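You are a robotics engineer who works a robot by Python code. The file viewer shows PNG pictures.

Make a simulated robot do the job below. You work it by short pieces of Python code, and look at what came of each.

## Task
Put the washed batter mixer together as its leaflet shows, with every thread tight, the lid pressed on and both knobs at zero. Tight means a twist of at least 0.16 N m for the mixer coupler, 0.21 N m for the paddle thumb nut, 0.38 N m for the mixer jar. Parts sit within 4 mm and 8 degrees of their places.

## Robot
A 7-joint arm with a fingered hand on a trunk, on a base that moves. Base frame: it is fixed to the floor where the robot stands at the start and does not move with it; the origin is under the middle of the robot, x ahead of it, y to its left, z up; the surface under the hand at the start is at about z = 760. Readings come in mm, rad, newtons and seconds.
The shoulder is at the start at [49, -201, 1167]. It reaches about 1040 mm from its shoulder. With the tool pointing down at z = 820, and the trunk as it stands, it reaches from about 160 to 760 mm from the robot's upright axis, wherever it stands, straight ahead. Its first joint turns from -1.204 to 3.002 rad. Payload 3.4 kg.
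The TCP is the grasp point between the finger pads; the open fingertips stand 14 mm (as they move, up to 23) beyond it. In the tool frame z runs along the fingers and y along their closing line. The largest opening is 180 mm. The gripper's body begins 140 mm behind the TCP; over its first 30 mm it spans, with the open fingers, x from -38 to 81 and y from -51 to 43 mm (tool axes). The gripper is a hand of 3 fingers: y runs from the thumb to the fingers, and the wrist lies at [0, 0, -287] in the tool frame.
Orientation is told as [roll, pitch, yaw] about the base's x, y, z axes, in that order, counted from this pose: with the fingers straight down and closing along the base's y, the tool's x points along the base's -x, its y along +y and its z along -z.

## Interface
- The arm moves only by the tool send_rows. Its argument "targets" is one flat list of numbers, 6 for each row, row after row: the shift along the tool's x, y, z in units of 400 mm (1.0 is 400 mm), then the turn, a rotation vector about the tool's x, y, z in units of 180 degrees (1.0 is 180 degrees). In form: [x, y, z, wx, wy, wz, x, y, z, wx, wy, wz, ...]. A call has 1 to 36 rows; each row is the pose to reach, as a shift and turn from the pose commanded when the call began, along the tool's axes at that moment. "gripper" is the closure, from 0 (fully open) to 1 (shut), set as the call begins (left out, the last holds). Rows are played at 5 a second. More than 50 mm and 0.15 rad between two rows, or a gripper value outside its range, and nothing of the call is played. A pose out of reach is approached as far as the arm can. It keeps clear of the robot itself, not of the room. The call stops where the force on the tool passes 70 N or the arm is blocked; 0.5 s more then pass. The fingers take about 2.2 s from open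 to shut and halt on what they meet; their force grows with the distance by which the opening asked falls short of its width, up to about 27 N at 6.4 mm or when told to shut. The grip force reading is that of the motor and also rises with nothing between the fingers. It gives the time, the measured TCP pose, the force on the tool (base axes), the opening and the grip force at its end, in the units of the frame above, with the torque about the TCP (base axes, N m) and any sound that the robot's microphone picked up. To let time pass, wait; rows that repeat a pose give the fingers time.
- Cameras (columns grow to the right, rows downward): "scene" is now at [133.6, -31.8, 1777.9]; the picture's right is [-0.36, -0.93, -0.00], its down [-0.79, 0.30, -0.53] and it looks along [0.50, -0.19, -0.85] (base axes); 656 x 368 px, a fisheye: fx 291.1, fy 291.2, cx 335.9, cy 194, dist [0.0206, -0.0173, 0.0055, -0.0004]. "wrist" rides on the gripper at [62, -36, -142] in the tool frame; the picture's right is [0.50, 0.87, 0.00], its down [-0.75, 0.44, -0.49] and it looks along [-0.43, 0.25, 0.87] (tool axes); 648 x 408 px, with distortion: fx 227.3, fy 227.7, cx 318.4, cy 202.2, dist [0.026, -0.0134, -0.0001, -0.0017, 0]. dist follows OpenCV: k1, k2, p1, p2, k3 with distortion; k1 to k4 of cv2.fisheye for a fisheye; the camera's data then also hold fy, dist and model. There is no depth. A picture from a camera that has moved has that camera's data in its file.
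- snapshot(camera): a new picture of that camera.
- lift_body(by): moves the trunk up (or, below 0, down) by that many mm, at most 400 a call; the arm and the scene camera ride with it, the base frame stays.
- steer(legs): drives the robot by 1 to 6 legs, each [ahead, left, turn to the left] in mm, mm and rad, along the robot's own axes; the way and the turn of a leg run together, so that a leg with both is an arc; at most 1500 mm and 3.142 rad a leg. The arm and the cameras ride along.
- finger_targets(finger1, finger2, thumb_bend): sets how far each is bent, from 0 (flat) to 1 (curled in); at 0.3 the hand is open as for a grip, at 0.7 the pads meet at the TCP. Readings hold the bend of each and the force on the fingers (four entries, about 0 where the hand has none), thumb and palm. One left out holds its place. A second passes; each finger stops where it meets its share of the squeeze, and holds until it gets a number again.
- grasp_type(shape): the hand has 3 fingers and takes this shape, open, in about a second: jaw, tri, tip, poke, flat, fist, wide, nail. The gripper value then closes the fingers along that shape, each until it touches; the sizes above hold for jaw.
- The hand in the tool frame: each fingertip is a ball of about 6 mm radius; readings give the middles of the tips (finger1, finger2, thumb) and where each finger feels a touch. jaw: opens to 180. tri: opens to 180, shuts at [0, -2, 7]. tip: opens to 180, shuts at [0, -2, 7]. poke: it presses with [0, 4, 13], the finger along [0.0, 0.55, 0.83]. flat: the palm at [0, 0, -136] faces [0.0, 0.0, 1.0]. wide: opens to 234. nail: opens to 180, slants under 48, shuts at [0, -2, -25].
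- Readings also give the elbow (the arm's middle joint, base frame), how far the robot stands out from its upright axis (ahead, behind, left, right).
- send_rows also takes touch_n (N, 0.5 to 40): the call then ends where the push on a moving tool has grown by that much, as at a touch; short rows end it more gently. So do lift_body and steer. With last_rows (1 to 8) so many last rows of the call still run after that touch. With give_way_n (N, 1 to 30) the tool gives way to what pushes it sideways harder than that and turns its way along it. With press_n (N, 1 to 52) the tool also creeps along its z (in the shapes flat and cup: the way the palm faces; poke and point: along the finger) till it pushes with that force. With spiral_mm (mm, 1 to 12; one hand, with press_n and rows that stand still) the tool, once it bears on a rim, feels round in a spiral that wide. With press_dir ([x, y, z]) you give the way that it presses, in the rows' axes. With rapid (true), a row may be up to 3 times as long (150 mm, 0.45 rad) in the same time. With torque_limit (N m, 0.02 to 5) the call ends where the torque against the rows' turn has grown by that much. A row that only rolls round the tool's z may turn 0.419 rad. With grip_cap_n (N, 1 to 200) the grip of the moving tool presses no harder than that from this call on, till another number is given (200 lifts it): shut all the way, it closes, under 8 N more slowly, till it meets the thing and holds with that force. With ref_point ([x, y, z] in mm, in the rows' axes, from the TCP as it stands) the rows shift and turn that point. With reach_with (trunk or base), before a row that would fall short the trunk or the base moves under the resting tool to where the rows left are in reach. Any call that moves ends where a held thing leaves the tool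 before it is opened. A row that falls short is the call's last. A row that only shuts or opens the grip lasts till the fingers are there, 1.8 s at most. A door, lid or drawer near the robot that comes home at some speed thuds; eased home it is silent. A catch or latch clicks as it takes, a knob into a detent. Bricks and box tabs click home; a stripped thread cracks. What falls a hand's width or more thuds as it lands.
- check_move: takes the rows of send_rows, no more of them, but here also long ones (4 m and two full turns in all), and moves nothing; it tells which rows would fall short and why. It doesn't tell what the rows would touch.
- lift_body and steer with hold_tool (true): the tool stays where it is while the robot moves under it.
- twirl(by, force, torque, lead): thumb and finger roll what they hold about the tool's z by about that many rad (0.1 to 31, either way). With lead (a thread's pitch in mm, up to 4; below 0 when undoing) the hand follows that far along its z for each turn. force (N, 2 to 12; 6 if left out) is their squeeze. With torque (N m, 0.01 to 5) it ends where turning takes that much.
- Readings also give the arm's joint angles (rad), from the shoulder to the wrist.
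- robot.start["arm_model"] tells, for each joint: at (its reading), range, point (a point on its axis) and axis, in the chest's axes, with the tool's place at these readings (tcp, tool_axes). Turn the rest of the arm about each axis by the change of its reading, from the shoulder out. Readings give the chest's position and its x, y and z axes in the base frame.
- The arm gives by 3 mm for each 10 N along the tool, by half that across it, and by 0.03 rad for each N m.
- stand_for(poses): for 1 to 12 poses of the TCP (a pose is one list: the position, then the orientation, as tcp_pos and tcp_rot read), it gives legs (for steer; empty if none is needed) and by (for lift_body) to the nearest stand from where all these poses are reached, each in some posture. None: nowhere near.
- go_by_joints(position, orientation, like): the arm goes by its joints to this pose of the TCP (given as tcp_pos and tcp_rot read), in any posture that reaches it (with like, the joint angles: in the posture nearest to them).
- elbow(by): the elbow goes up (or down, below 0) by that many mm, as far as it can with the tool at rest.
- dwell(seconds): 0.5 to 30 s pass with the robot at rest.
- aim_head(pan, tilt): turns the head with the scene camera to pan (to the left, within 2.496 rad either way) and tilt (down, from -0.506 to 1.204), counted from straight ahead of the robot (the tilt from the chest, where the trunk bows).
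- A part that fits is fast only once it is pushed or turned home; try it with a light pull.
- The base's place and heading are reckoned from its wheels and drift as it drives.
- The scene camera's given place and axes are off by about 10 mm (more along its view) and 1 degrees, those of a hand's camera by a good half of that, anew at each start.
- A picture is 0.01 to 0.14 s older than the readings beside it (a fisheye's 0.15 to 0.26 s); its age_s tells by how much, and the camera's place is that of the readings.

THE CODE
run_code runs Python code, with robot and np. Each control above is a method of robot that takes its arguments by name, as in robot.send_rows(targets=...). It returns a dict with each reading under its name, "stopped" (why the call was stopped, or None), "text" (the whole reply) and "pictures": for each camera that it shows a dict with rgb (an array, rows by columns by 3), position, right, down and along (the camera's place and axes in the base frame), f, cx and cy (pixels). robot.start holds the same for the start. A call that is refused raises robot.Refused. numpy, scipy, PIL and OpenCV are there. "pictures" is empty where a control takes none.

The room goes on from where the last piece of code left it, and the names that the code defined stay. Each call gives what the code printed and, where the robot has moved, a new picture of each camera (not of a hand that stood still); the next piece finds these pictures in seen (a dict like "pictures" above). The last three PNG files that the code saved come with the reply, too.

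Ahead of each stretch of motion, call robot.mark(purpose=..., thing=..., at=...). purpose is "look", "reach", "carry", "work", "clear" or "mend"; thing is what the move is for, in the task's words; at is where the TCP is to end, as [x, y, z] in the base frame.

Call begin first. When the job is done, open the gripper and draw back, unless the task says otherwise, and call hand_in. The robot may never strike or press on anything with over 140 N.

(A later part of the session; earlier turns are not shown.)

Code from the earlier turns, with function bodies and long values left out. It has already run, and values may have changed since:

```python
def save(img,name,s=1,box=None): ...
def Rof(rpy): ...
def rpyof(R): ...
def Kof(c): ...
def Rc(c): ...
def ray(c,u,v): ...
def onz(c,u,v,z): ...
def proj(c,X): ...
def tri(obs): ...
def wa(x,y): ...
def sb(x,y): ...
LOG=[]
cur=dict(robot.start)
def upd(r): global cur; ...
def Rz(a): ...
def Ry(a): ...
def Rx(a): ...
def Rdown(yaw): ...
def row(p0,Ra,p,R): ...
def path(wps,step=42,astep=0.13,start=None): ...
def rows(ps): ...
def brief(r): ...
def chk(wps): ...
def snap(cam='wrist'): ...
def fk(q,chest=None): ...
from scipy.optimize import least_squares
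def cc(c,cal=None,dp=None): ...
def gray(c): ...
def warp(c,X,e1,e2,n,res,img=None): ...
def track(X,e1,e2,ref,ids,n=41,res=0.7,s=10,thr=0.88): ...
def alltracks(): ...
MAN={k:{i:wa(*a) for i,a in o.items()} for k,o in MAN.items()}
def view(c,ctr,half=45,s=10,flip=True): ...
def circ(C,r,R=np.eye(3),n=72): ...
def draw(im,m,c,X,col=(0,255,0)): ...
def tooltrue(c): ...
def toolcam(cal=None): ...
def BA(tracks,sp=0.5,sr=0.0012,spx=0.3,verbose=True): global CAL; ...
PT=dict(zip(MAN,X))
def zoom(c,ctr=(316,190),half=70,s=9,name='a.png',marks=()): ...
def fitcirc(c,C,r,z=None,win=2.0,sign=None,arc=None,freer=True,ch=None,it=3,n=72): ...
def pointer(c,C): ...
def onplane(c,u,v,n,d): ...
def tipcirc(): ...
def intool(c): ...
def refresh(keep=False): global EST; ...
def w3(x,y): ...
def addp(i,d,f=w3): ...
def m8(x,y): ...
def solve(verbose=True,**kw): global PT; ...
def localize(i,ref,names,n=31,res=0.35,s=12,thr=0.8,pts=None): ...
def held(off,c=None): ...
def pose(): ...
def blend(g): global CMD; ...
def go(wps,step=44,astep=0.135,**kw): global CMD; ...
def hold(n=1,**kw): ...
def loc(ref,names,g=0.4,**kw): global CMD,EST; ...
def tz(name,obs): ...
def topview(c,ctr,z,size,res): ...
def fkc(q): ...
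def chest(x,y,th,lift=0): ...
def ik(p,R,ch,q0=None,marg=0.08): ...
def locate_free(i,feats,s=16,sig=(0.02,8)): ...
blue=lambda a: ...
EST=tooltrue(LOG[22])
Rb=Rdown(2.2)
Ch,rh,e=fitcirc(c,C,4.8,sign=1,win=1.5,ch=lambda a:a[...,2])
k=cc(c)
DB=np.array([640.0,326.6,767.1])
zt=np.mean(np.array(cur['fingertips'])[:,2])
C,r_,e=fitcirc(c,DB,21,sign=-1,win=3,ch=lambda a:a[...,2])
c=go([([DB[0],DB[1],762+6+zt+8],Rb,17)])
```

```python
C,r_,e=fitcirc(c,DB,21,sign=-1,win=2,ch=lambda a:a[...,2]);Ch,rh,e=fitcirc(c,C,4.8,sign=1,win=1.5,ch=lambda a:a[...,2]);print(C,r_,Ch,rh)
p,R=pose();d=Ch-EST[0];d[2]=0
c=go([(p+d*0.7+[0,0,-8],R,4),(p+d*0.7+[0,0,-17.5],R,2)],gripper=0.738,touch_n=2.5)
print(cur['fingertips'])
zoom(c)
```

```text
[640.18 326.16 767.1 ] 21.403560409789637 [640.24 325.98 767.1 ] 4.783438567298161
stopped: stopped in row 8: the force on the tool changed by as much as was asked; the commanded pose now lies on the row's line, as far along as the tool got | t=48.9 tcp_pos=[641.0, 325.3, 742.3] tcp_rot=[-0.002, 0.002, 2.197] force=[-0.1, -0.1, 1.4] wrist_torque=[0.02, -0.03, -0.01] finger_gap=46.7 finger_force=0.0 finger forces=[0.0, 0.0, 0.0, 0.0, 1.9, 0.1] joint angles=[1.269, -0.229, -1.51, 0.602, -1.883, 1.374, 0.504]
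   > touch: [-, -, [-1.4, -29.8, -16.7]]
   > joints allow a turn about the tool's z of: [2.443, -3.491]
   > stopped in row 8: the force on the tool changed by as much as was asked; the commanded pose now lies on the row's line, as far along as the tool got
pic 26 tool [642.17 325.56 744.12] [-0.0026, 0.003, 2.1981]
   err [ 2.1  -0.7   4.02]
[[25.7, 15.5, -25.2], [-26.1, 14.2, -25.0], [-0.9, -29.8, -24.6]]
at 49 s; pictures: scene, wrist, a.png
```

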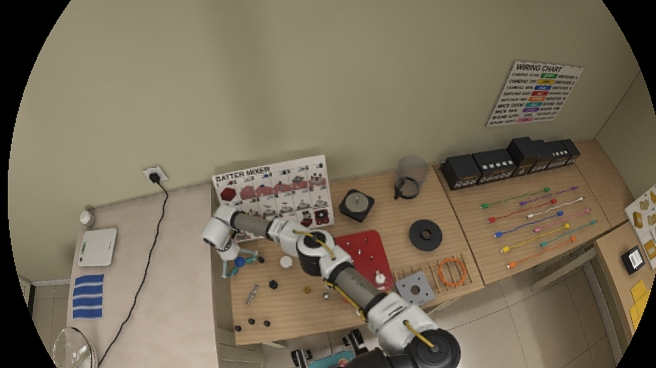

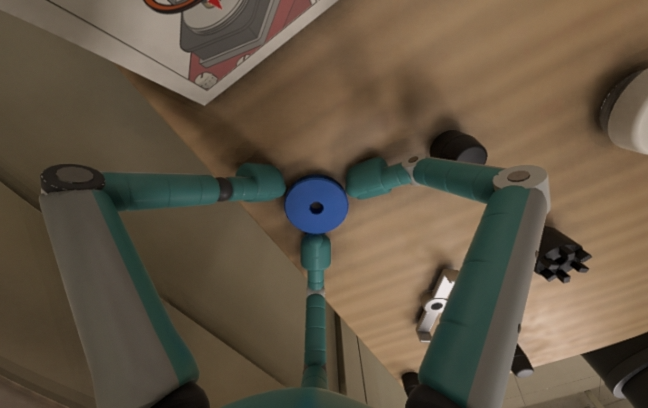

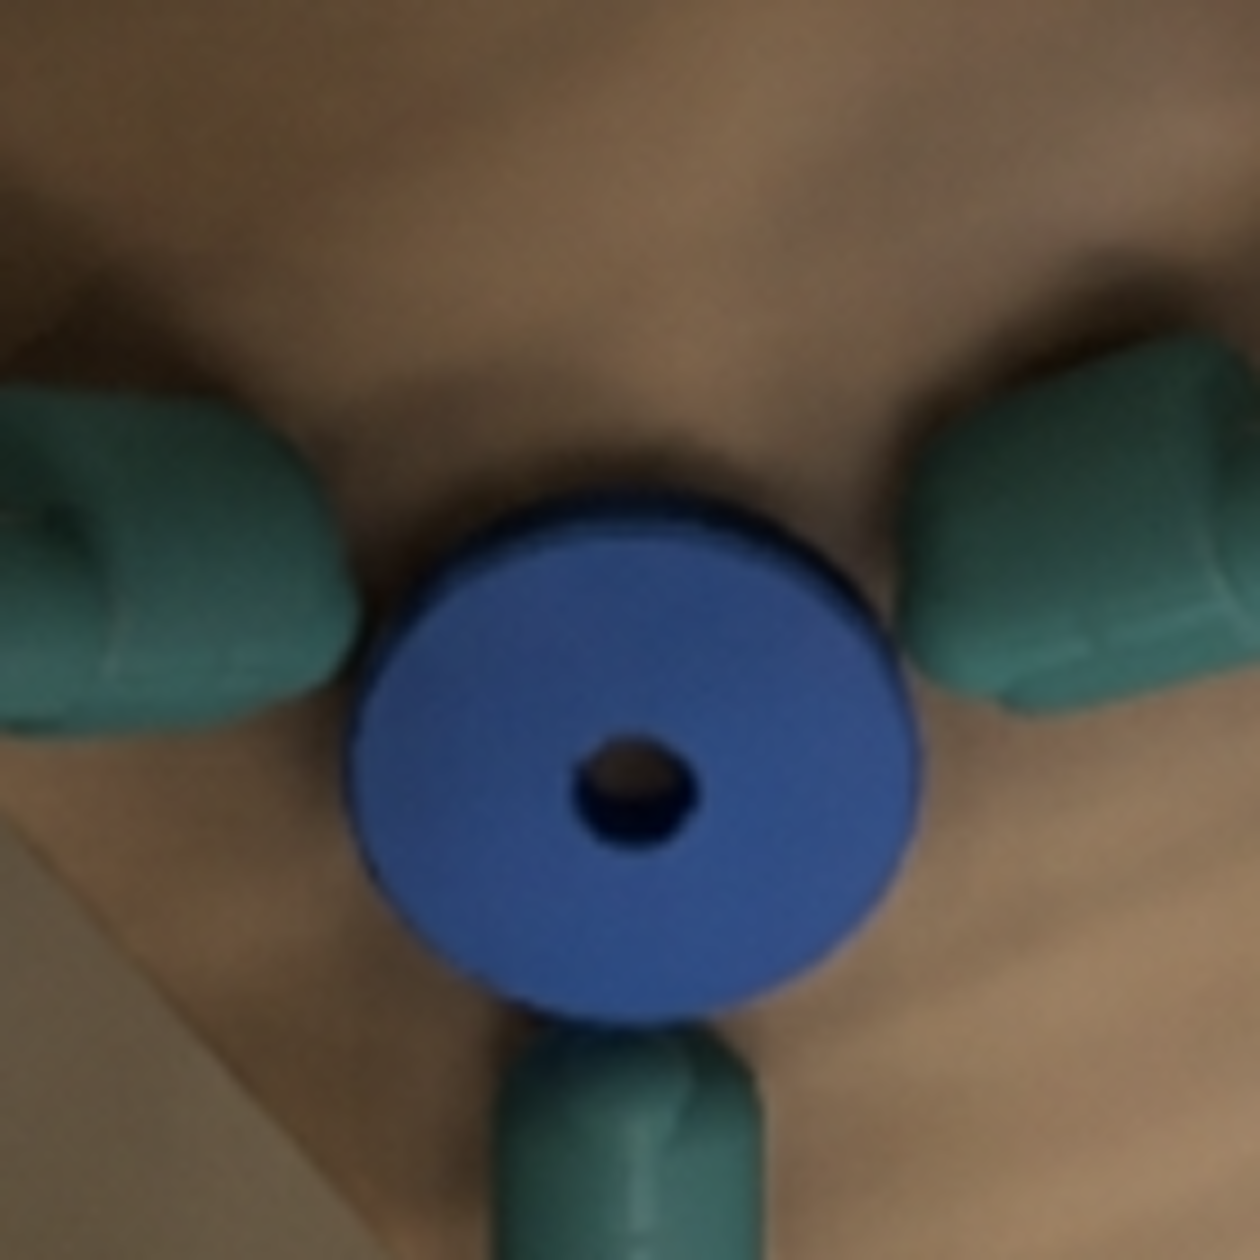

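```python
c=hold(3,gripper=1.0,grip_cap_n=6,press_n=3);tipcirc()
robot.mark(purpose='carry',thing='blue disc',at=[601,-133,870])
p,R=pose()
c=go([(p+[0,0,24],R,8)]);tipcirc()
t=intool(c);zoom(t,(316,205))
```

```text
stopped: None | t=50.9 tcp_pos=[640.9, 325.9, 741.0] tcp_rot=[0.0, 0.002, 2.197] force=[-0.7, 0.4, 2.5] wrist_torque=[0.01, -0.02, 0.01] finger_gap=40.7 finger_force=6.2 finger forces=[4.8, 5.0, 0.0, 0.1, 5.6, 0.0] joint angles=[1.267, -0.23, -1.511, 0.6, -1.883, 1.372, 0.503]
   > mean force: [-0.08, -0.36, 2.83]
   > touch: [[19.0, 11.4, -25.9], [-19.3, 11.4, -26.1], [0.0, -21.6, -24.7]]
   > joints allow a turn about the tool's z of: [2.443, -3.491]
pic 27 tool [641.75 326.38 741.86] [-0.0003, 0.0022, 2.1978]
tips [[22.7, 13.1, -26.1], [-22.4, 12.9, -25.3], [0.5, -25.1, -26.5]] centre [0.2  0.62] r 25.723981847945588
stopped: None | t=51.9 tcp_pos=[639.8, 325.0, 764.0] tcp_rot=[0.0, 0.002, 2.197] force=[0.7, -0.5, 0.1] wrist_torque=[-0.01, 0.0, 0.0] finger_gap=39.8 finger_force=6.0 finger forces=[4.5, 4.8, 0.1, 0.0, 3.8, 0.1] joint angles=[1.297, -0.204, -1.504, 0.667, -1.871, 1.408, 0.538]
   > touch: [[19.5, 12.4, -25.1], [-18.8, 11.0, -25.5], [0.0, -20.5, -25.4]]
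   > joints allow a turn about the tool's z of: [2.443, -3.491]
pic 28 tool [640.46 325.21 764.78] [0.0004, 0.0021, 2.198]
   err [-1.29 -1.16 -1.07]
tips [[22.7, 13.1, -26.1], [-23.4, 13.1, -25.3], [-1.0, -26.2, -25.3]] centre [-0.35  0.2 ] r 26.412197883108686
at 52 s; pictures: scene, wrist, a.png
```

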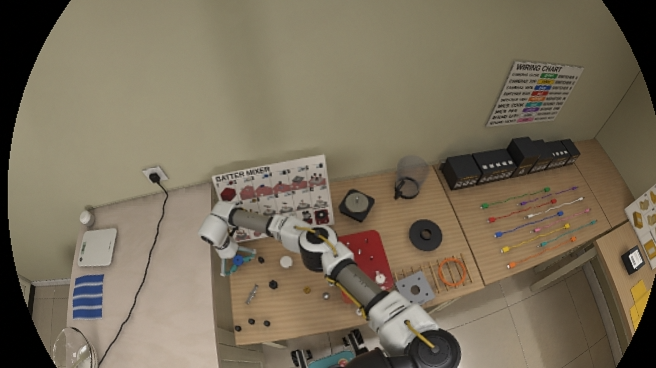

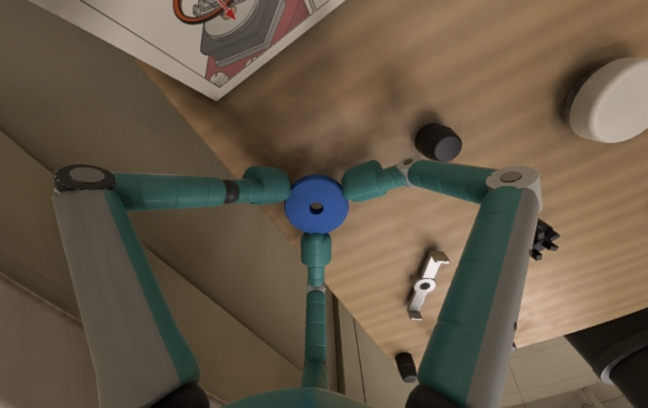

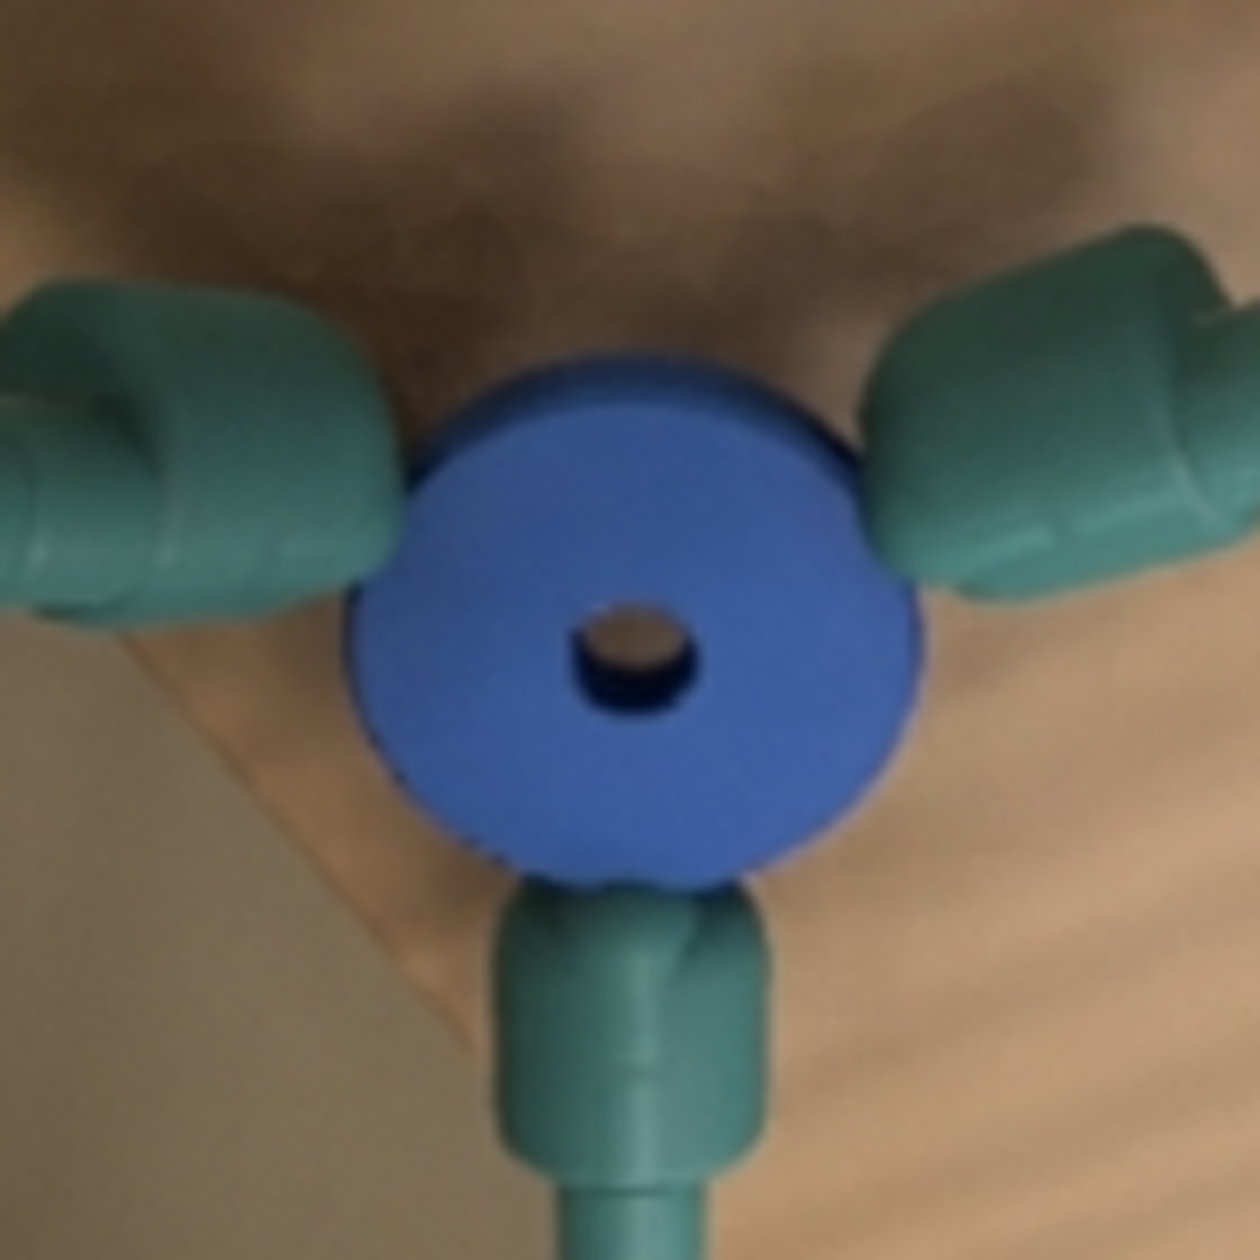

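```python
t=intool(LOG[-1]);C,r_,e=fitcirc(t,[0,0,25.3],21.3,sign=-1,win=2,ch=lambda a:a[...,2]);OFF,rh,e=fitcirc(t,C,4.8,sign=1,win=1.5,ch=lambda a:a[...,2]);print(C,r_,OFF,rh)
studs=np.array([PT[k] for k in('studFL','studFR','studNR','studNL')]);print(studs.mean(0),PT['motor'])
AXIS=np.array([600.8,-132.8,907.]);yaw=np.radians(127.4)
tg=np.r_[(AXIS-Rz(yaw)@OFF)[:2],895]
c=go([([635,300,830],Rdown(yaw)),([610,60,925],Rdown(yaw)),(tg+[0,15,28],Rdown(yaw)),(tg,Rdown(yaw),16)])
save(c['rgb'],'a.png',3);print(cur['elbow'])
```

```text
[ 0.08  0.97 25.3 ] 21.127543168200692 [ 0.03  0.99 25.3 ] 4.808606985227288
[ 600.85 -132.61  911.43] [ 600.76 -132.95  906.82]
stopped: None | t=55.5 tcp_pos=[601.6, -134.1, 890.5] tcp_rot=[-0.005, -0.003, 2.227] force=[0.5, 0.0, 0.3] wrist_torque=[0.01, -0.01, -0.01] finger_gap=39.8 finger_force=5.6 finger forces=[4.9, 5.1, 0.0, 0.1, 3.4, 0.1] joint angles=[1.339, 1.101, -1.384, 2.033, -1.71, 1.571, 0.543]
   > touch: [[19.1, 12.1, -24.3], [-18.8, 12.2, -25.1], [-0.2, -21.2, -24.8]]
   > joints allow a turn about the tool's z of: [2.443, -3.491]
pic 29 tool [ 602.34 -133.98  890.67] [-0.0019, -0.0022, 2.2267]
   err [ 0.74 -1.76 -4.33]
[497.4, -471.6, 1182.4]
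at 56 s; pictures: scene, wrist, a.png
```

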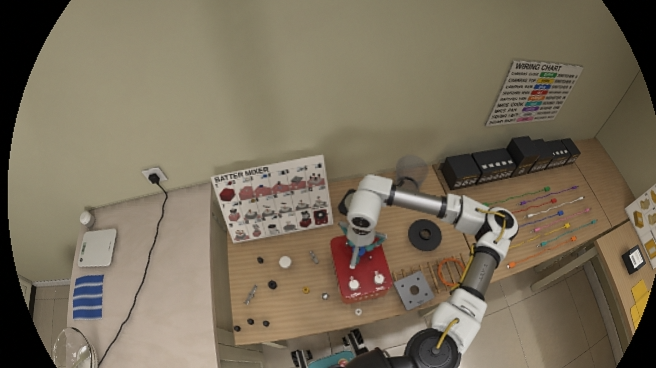

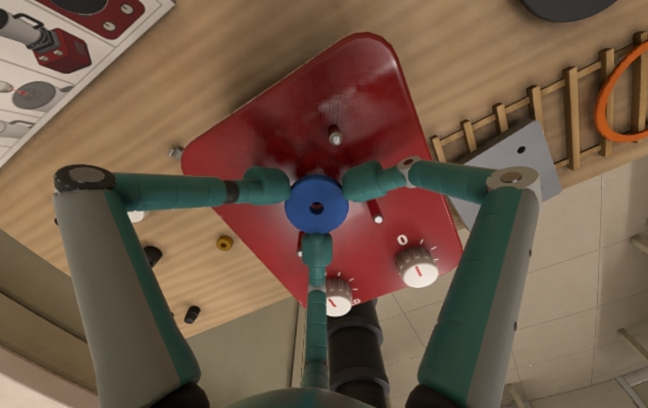

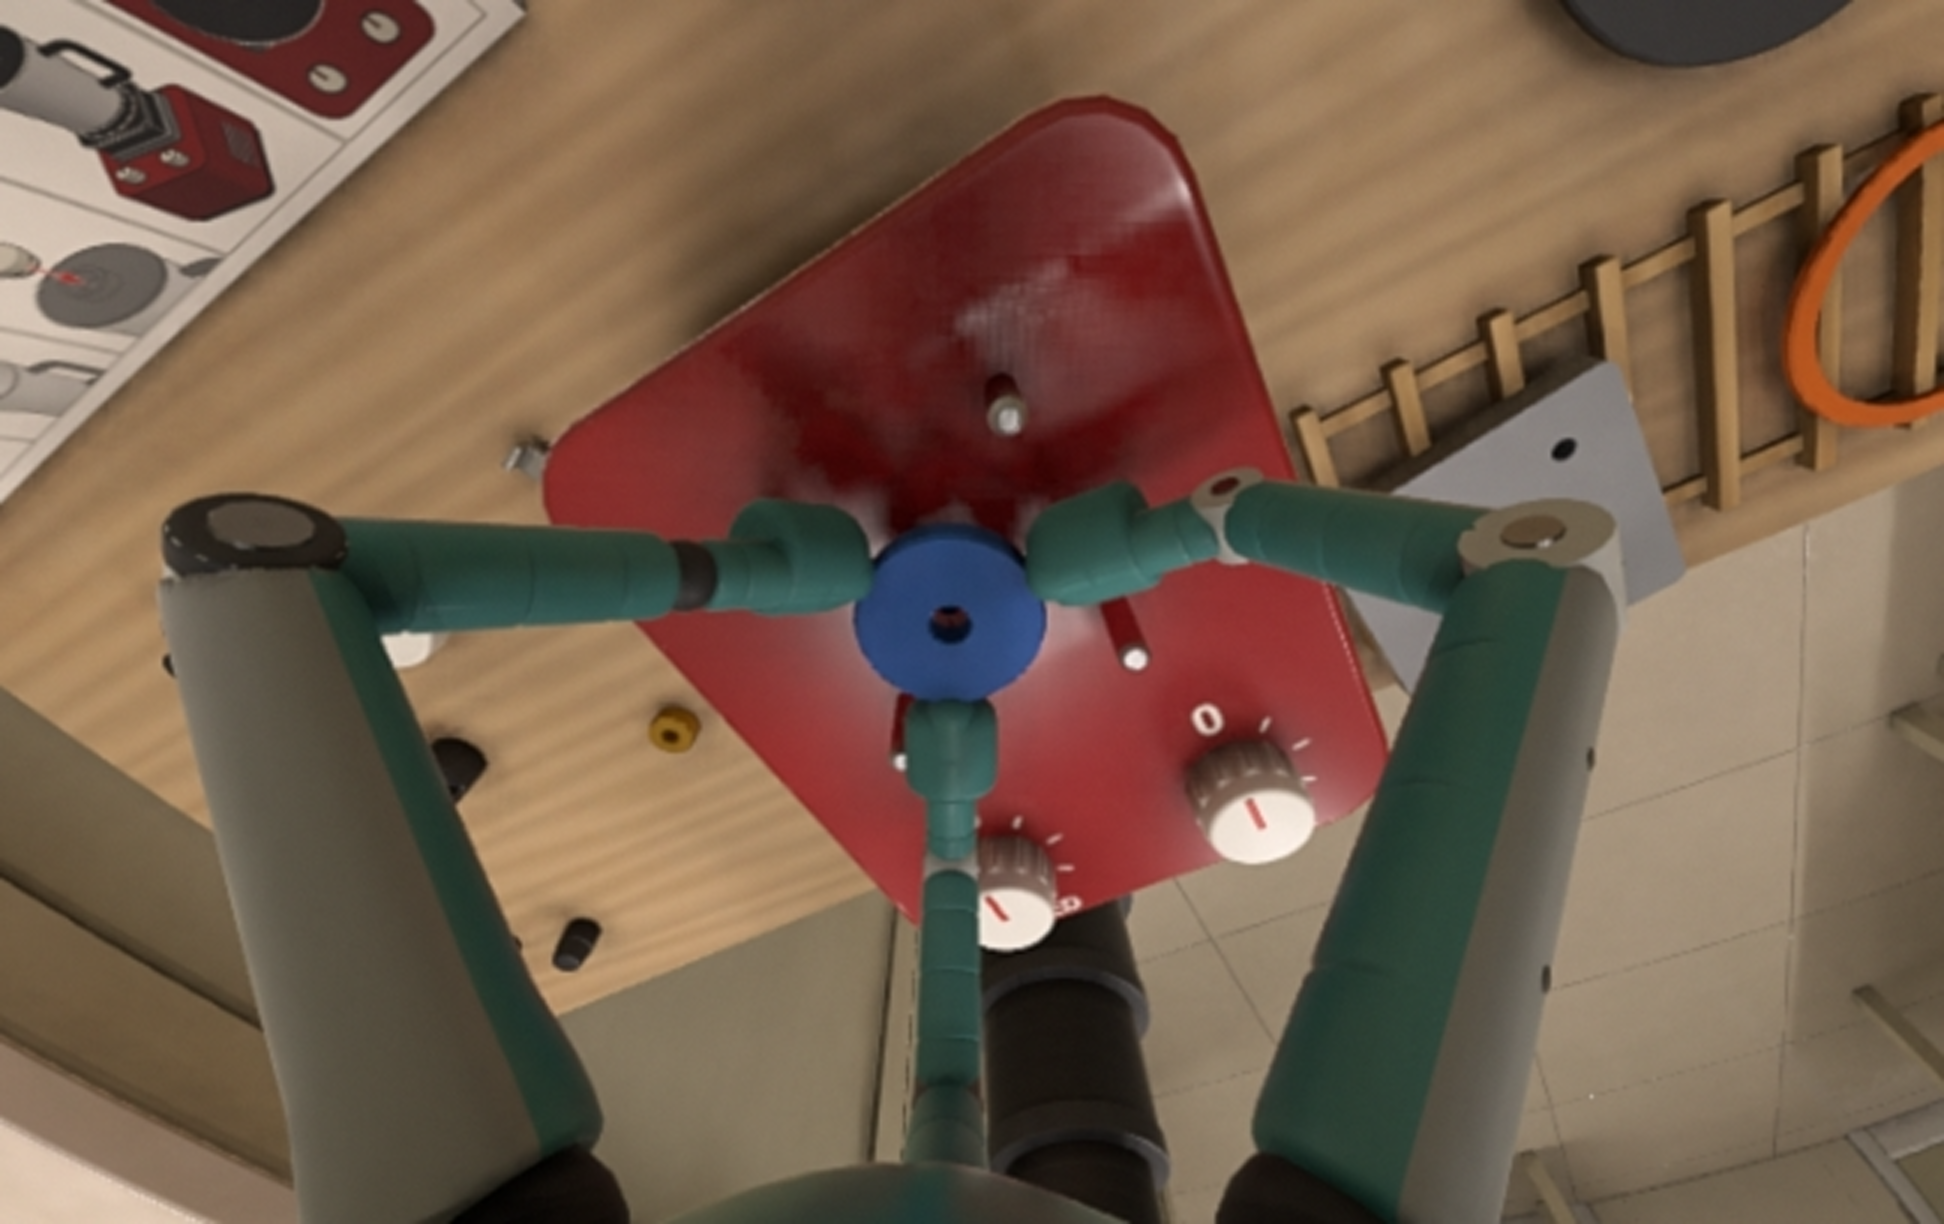

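```python
i=len(LOG)-1
addp(i,{'studFR':(1009,418),'studNR':(1136,658),'zeroT':(1207,718),'tickT1':(1265,724),'brass':(671,736),'h1':(1563,449),'BR':(527,14)})
MAN['BR'].pop(i)
def pnp(i,names,sp=1.2,sr=0.002):
    c=LOG[i];X=np.array([PT[k] for k in names]);U=np.array([MAN[k][i] for k in names])
    f=lambda dp:np.r_[((proj(cc(c,None,dp),X)-U)/0.3).ravel(),dp[:3]/sr,dp[3:]/sp]
    s_=least_squares(f,np.zeros(6),loss='soft_l1',x_scale=[.001]*3+[1]*3);c['dp']=s_.x
    print('pnp',np.degrees(s_.x[:3]),s_.x[3:],dict(zip(names,np.round(s_.fun[:-6].reshape(-1,2)*.3,1).tolist())));return tooltrue(c)
EST=pnp(i,['studFR','studNR','zeroT','tickT1','brass','h1']);print(held([OFF[0],OFF[1],19]),AXIS)
EST=localize(i,11,['studFR','studNR','zeroT','tickT1','h1']);print(held([OFF[0],OFF[1],19]),AXIS)
t=intool(c);print(fitcirc(t,OFF,4.8,sign=1,win=1.5,ch=lambda a:a[...,2]))
```

```text
pnp [-0.   -0.09  0.06] [-1.38  1.77  0.41] {'studFR': [0.3, 0.3], 'studNR': [-0.3, -0.1], 'zeroT': [0.1, 0.9], 'tickT1': [-1.2, -1.1], 'brass': [-0.1, 0.1], 'h1': [0.2, -0.3]}
[ 600.12 -132.84  910.08] [ 600.8 -132.8  907. ]
localized on ['studFR', 'studNR', 'zeroT', 'tickT1', 'h1'] dp [-0.03 -0.05  0.03] [-1.98  1.52 -0.76] res 1.5994284462101973
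[ 599.54 -133.09  908.91] [ 600.8 -132.8  907. ]
(array([-0.02,  1.19, 25.3 ]), np.float64(4.878369819861823), np.float64(0.08309074959109694))
at 56 s; pictures: none, as the robot has not moved
```

```python
PT['tickT1']=onz(cc(LOG[5]),*MAN['tickT1'][5],886.6)
EST=pnp(i,['studFR','studNR','zeroT','tickT1','brass','h1']);d=AXIS-held([0,1.1,19]);d[2]=0;print(d)
blend(1);p,R=pose()
c=go([(p+d+[0,0,-1.5],R),(p+d+[0,0,-24],R,3)],touch_n=2)
print(cur['fingertips']);zoom(c,(316,205))
```

```text
pnp [-0.02 -0.03  0.  ] [-1.42  1.82  0.7 ] {'studFR': [0.3, 0.1], 'studNR': [-0.3, -0.5], 'zeroT': [0.1, 0.5], 'tickT1': [-0.3, 0.4], 'brass': [-0.0, -0.0], 'h1': [0.0, -0.7]}
[0.76 0.08 0.  ]
stopped: None | t=57.8 tcp_pos=[603.6, -134.3, 867.6] tcp_rot=[-0.005, -0.001, 2.227] force=[-0.5, 0.1, 0.4] wrist_torque=[-0.01, 0.02, 0.02] finger_gap=39.8 finger_force=5.7 finger forces=[4.9, 5.1, 0.1, 0.0, 3.7, 0.0] joint angles=[1.302, 1.096, -1.401, 2.019, -1.749, 1.534, 0.536]
   > touch: [[19.4, 12.4, -24.6], [-18.2, 12.4, -24.5], [0.6, -20.9, -24.8]]
   > joints allow a turn about the tool's z of: [2.443, -3.491]
pic 30 tool [ 603.98 -133.71  868.14] [-0.0024, -0.002, 2.2243]
   err [ 2.29 -1.63  0.77]
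[[22.7, 14.0, -26.7], [-22.1, 13.9, -24.4], [0.6, -25.3, -24.9]]
at 58 s; pictures: scene, wrist, a.png
```

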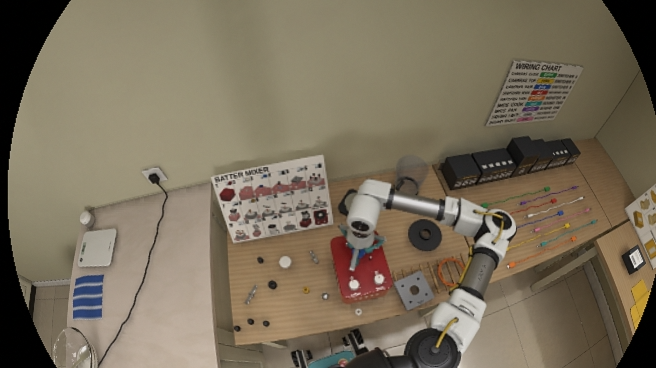

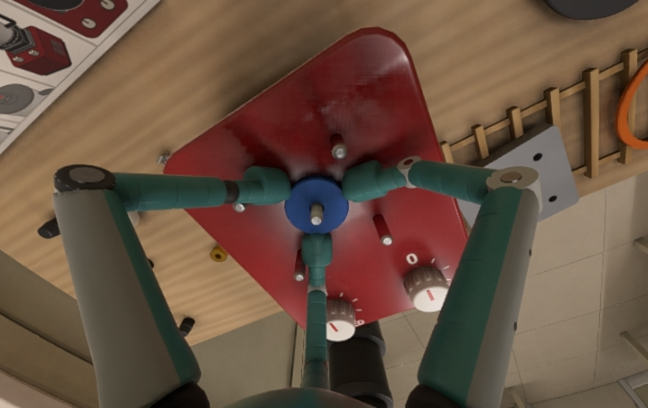

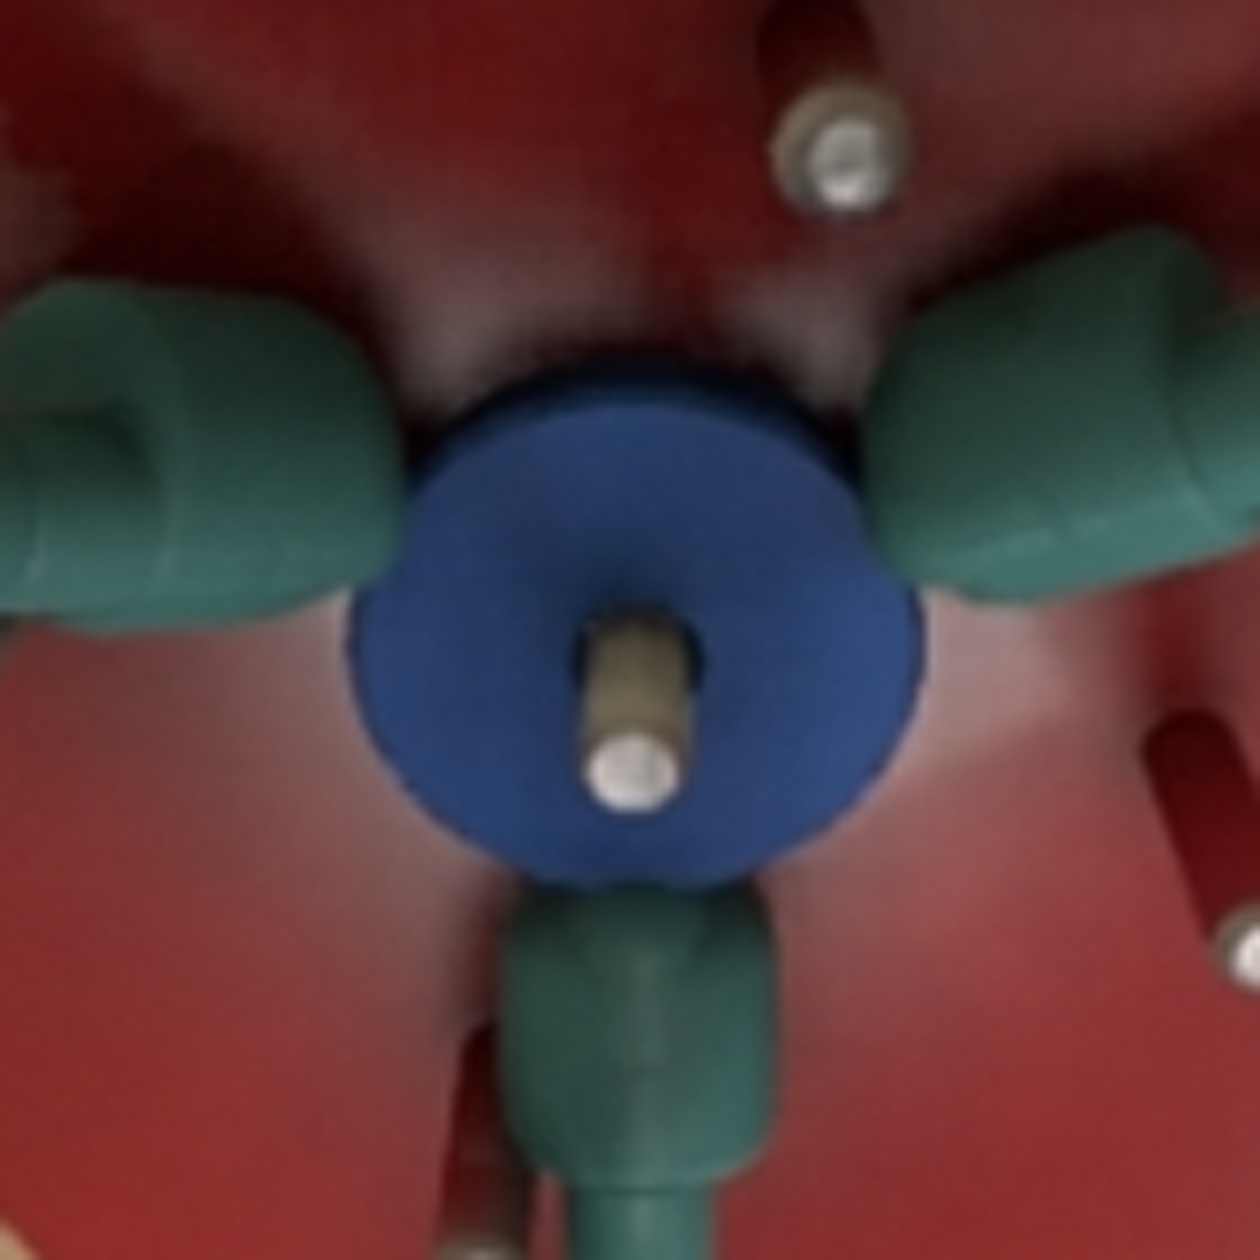

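```python
p,R=pose()
robot.mark(purpose='clear',thing='blue disc',at=list(p+[0,0,80]))
c=hold(1,gripper=0.745)
p,R=pose()
c=go([(p+[0,0,40],R,20),(p+[-5,30,85],R)])
iD=len(LOG)-1
CP=tz('coupler',{0:wa(916,645),5:wa(685,505),12:(103,230),26:(566,262)})
robot.mark(purpose='reach',thing='mixer coupler',at=[CP[0],CP[1],782])
r=upd(robot.grasp_type(shape='tip'));print(cur['fingertips'])
c=go([([560,80,930],Rdown(2.6)),([CP[0],CP[1],865],Rdown(2.8)),([CP[0],CP[1],830],Rdown(2.8),20)],gripper=0.71,grip_cap_n=200)
print(cur['fingertips']);zoom(c,(316,165),50,12)
```

```text
stopped: None | t=58.8 tcp_pos=[603.5, -134.3, 867.6] tcp_rot=[-0.005, -0.001, 2.227] force=[-0.3, -0.6, 0.4] wrist_torque=[0.02, 0.0, -0.03] finger_gap=45.1 finger_force=0.0 finger forces=[0.0, 0.0, 0.0, 0.1, 0.1, 0.1] joint angles=[1.302, 1.096, -1.401, 2.019, -1.749, 1.532, 0.536]
   > mean force: [-0.42, 0.33, 0.15]
   > joints allow a turn about the tool's z of: [2.443, -3.491]
pic 31 tool [ 603.81 -133.71  868.23] [-0.0027, -0.0019, 2.2245]
stopped: None | t=60.1 tcp_pos=[596.4, -104.2, 952.5] tcp_rot=[-0.005, -0.001, 2.227] force=[-0.5, 0.0, -0.8] wrist_torque=[-0.02, 0.0, 0.01] finger_gap=45.7 finger_force=0.1 finger forces=[0.1, 0.1, 0.1, 0.0, 0.0, 0.0] joint angles=[1.445, 1.018, -1.34, 2.035, -1.616, 1.686, 0.627]
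   > joints allow a turn about the tool's z of: [2.269, -3.491]
pic 32 tool [ 598.41 -102.32  953.32] [-0.0043, 0.0004, 2.2274]
   err [0.93 0.34 0.68]
coupler [539.37 182.58 783.71] [array([-1. , -0.3]), array([ 0.5, -0.8]), array([-2.5,  0.5]), array([-3.1,  0.2])]
[[82.9, 47.7, 7.4], [-82.7, 48.4, 7.4], [0.7, -93.7, 7.5]]
stopped: None | t=64.4 tcp_pos=[539.7, 184.0, 829.7] tcp_rot=[0.001, -0.004, 2.797] force=[-0.6, -0.1, -0.4] wrist_torque=[-0.01, 0.04, 0.0] finger_gap=52.3 finger_force=0.0 finger forces=[0.0, 0.0, 0.0, 0.0, 0.0, 0.0] joint angles=[1.344, 0.241, -1.531, 1.593, -1.833, 1.552, 0.4]
   > joints allow a turn about the tool's z of: [2.793, -3.316]
pic 33 tool [540.02 183.17 829.03] [-0.0023, -0.0049, 2.7988]
   err [ 0.65  0.59 -0.97]
[[27.9, 16.7, 6.9], [-27.0, 15.7, 6.7], [-0.1, -32.0, 7.0]]
at 64 s; pictures: scene, wrist, a.png
```

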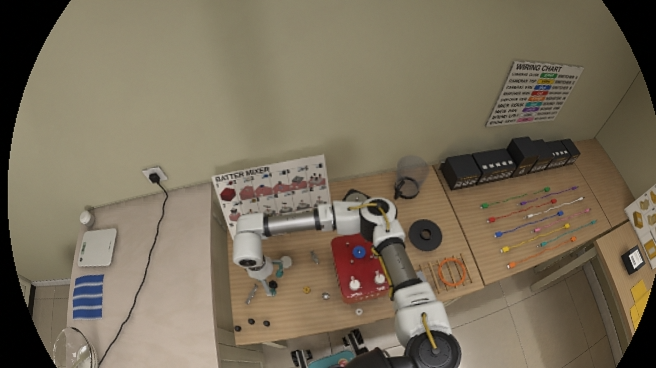

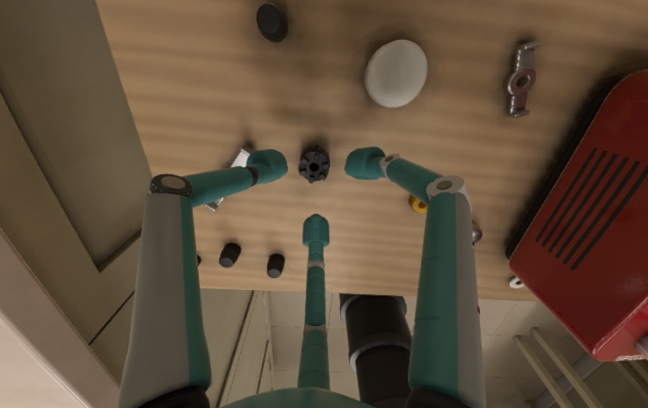

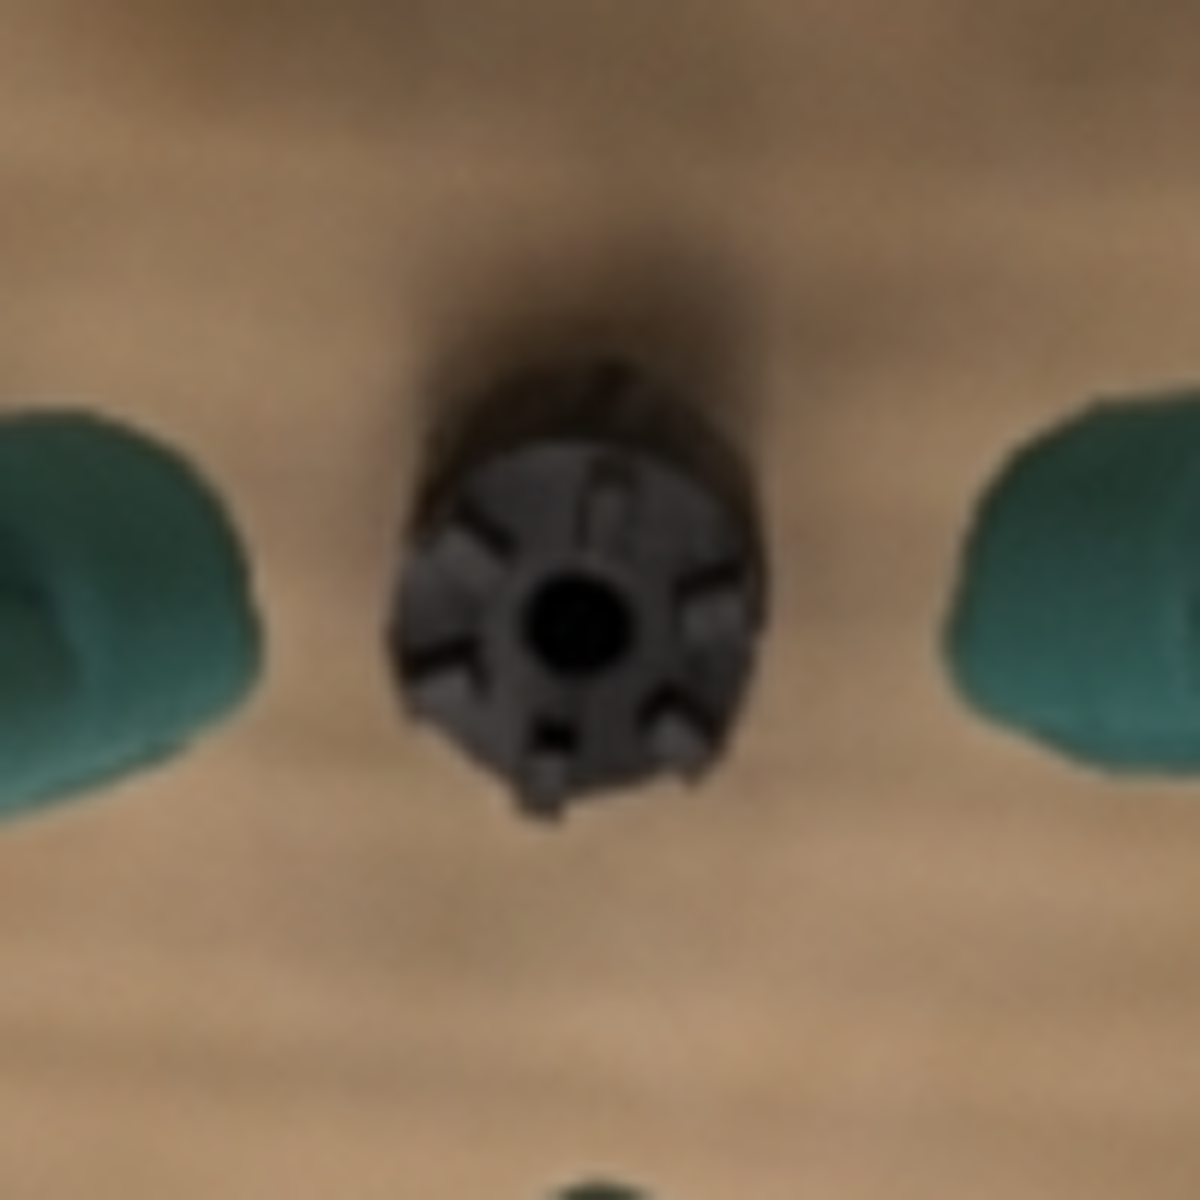

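```python
for z in (780,783,786): print(fitcirc(c,onz(cc(c),314,167,z),4.2,sign=1,win=1.5))
CPc,rh,e=fitcirc(c,onz(cc(c),314,167,783),4.2,sign=1,win=1.5)
c=go([([CPc[0],CPc[1],782],Rdown(2.8),17)])
C2,rh,e=fitcirc(c,CPc,4.2,sign=1,win=2);print(C2,rh,e)
k1,k2=cc(LOG[-2]),cc(c);print(tri([(k1,*proj(k1,CPc)[0]),(k2,*proj(k2,C2)[0])]))
zoom(c,(316,190),50,12,marks=[circ(C2,rh),circ(C2,14),circ([C2[0],C2[1],760.5],14)])
```

```text
(array([540.95, 185.96, 780.  ]), np.float64(4.3706226768351595), np.float64(0.07500816011457676))
(array([542.07, 186.07, 783.  ]), np.float64(4.308948845252025), np.float64(0.07484851758237676))
(array([543.2 , 186.18, 786.  ]), np.float64(4.244463638445311), np.float64(0.07183633603587133))
stopped: None | t=65.5 tcp_pos=[542.7, 187.3, 782.1] tcp_rot=[-0.001, 0.002, 2.798] force=[0.0, 0.6, 0.3] wrist_torque=[0.01, -0.03, -0.01] finger_gap=52.3 finger_force=0.0 finger forces=[0.0, 0.0, 0.0, 0.0, 0.1, 0.0] joint angles=[1.288, 0.223, -1.571, 1.534, -1.892, 1.489, 0.375]
   > joints allow a turn about the tool's z of: [2.967, -3.316]
pic 34 tool [542.61 186.66 782.92] [-0.0017, 0.0035, 2.7976]
   err [0.54 0.59 0.92]
[541.26 185.38 783.  ] 4.587623681837139 0.0792473801781767
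(array([545.09, 186.18, 790.9 ]), [array([ 0.2, -0. ]), array([-0.3,  0. ])])
at 66 s; pictures: scene, wrist, a.png
```

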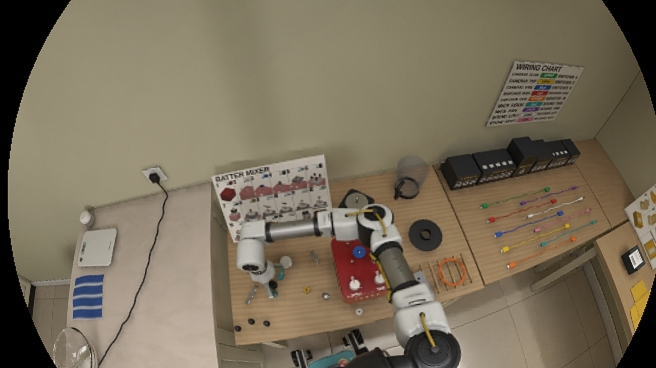

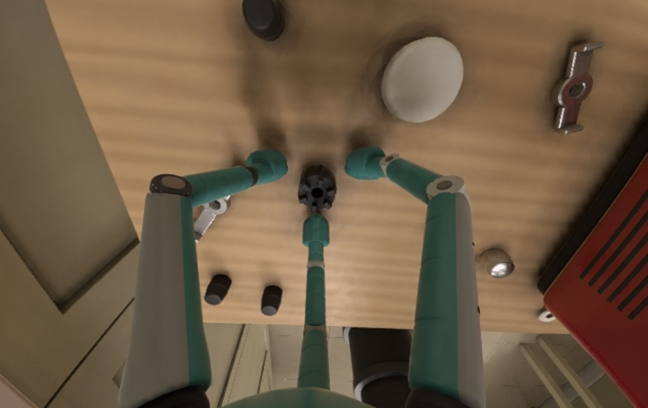

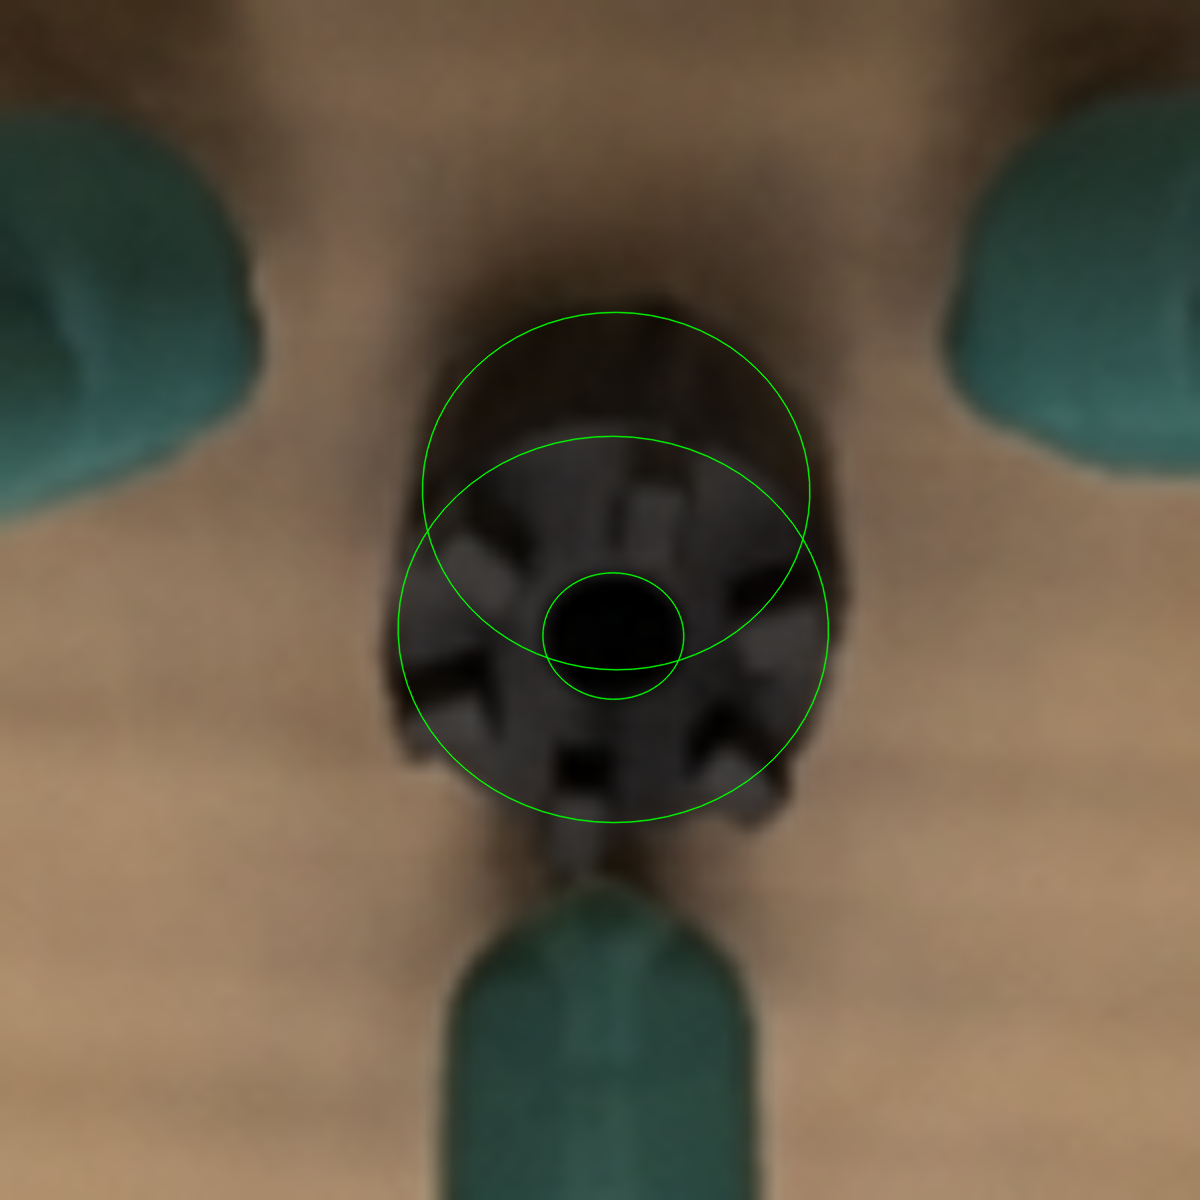

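```python
c=hold(1,gripper=1.0);tipcirc()
zg=EST[0][2]
t=intool(c);OFF,rh,e=fitcirc(t,[0,0,783-zg],4.5,sign=1,win=2);print(OFF,rh,e)
zoom(t,(316,190),50,12,marks=[circ(OFF,rh),circ(OFF,15),circ([OFF[0],OFF[1],760.5-zg],15)])
```

```text
stopped: None | t=67.3 tcp_pos=[542.7, 187.1, 782.0] tcp_rot=[-0.003, 0.002, 2.798] force=[0.5, -0.5, -0.2] wrist_torque=[0.04, 0.04, 0.02] finger_gap=28.6 finger_force=26.8 finger forces=[24.3, 25.2, 0.0, 0.0, 25.9, 0.1] joint angles=[1.288, 0.223, -1.573, 1.534, -1.892, 1.489, 0.375]
   > mean force: [0.26, 0.07, 0.13]
   > touch: [[14.0, 10.3, 6.8], [-15.5, 10.4, 7.5], [-0.4, -12.5, 4.9]]
   > joints allow a turn about the tool's z of: [2.967, -3.316]
pic 35 tool [542.64 186.46 782.8 ] [-0.0023, 0.0035, 2.7976]
tips [[17.2, 11.5, 6.5], [-17.7, 11.6, 7.0], [-0.6, -15.6, 4.6]] centre [-0.27  3.58] r 19.18365527762992
[0.51 3.88 0.2 ] 4.476453753665751 0.08693302783304016
at 67 s; pictures: scene, wrist, a.png
```

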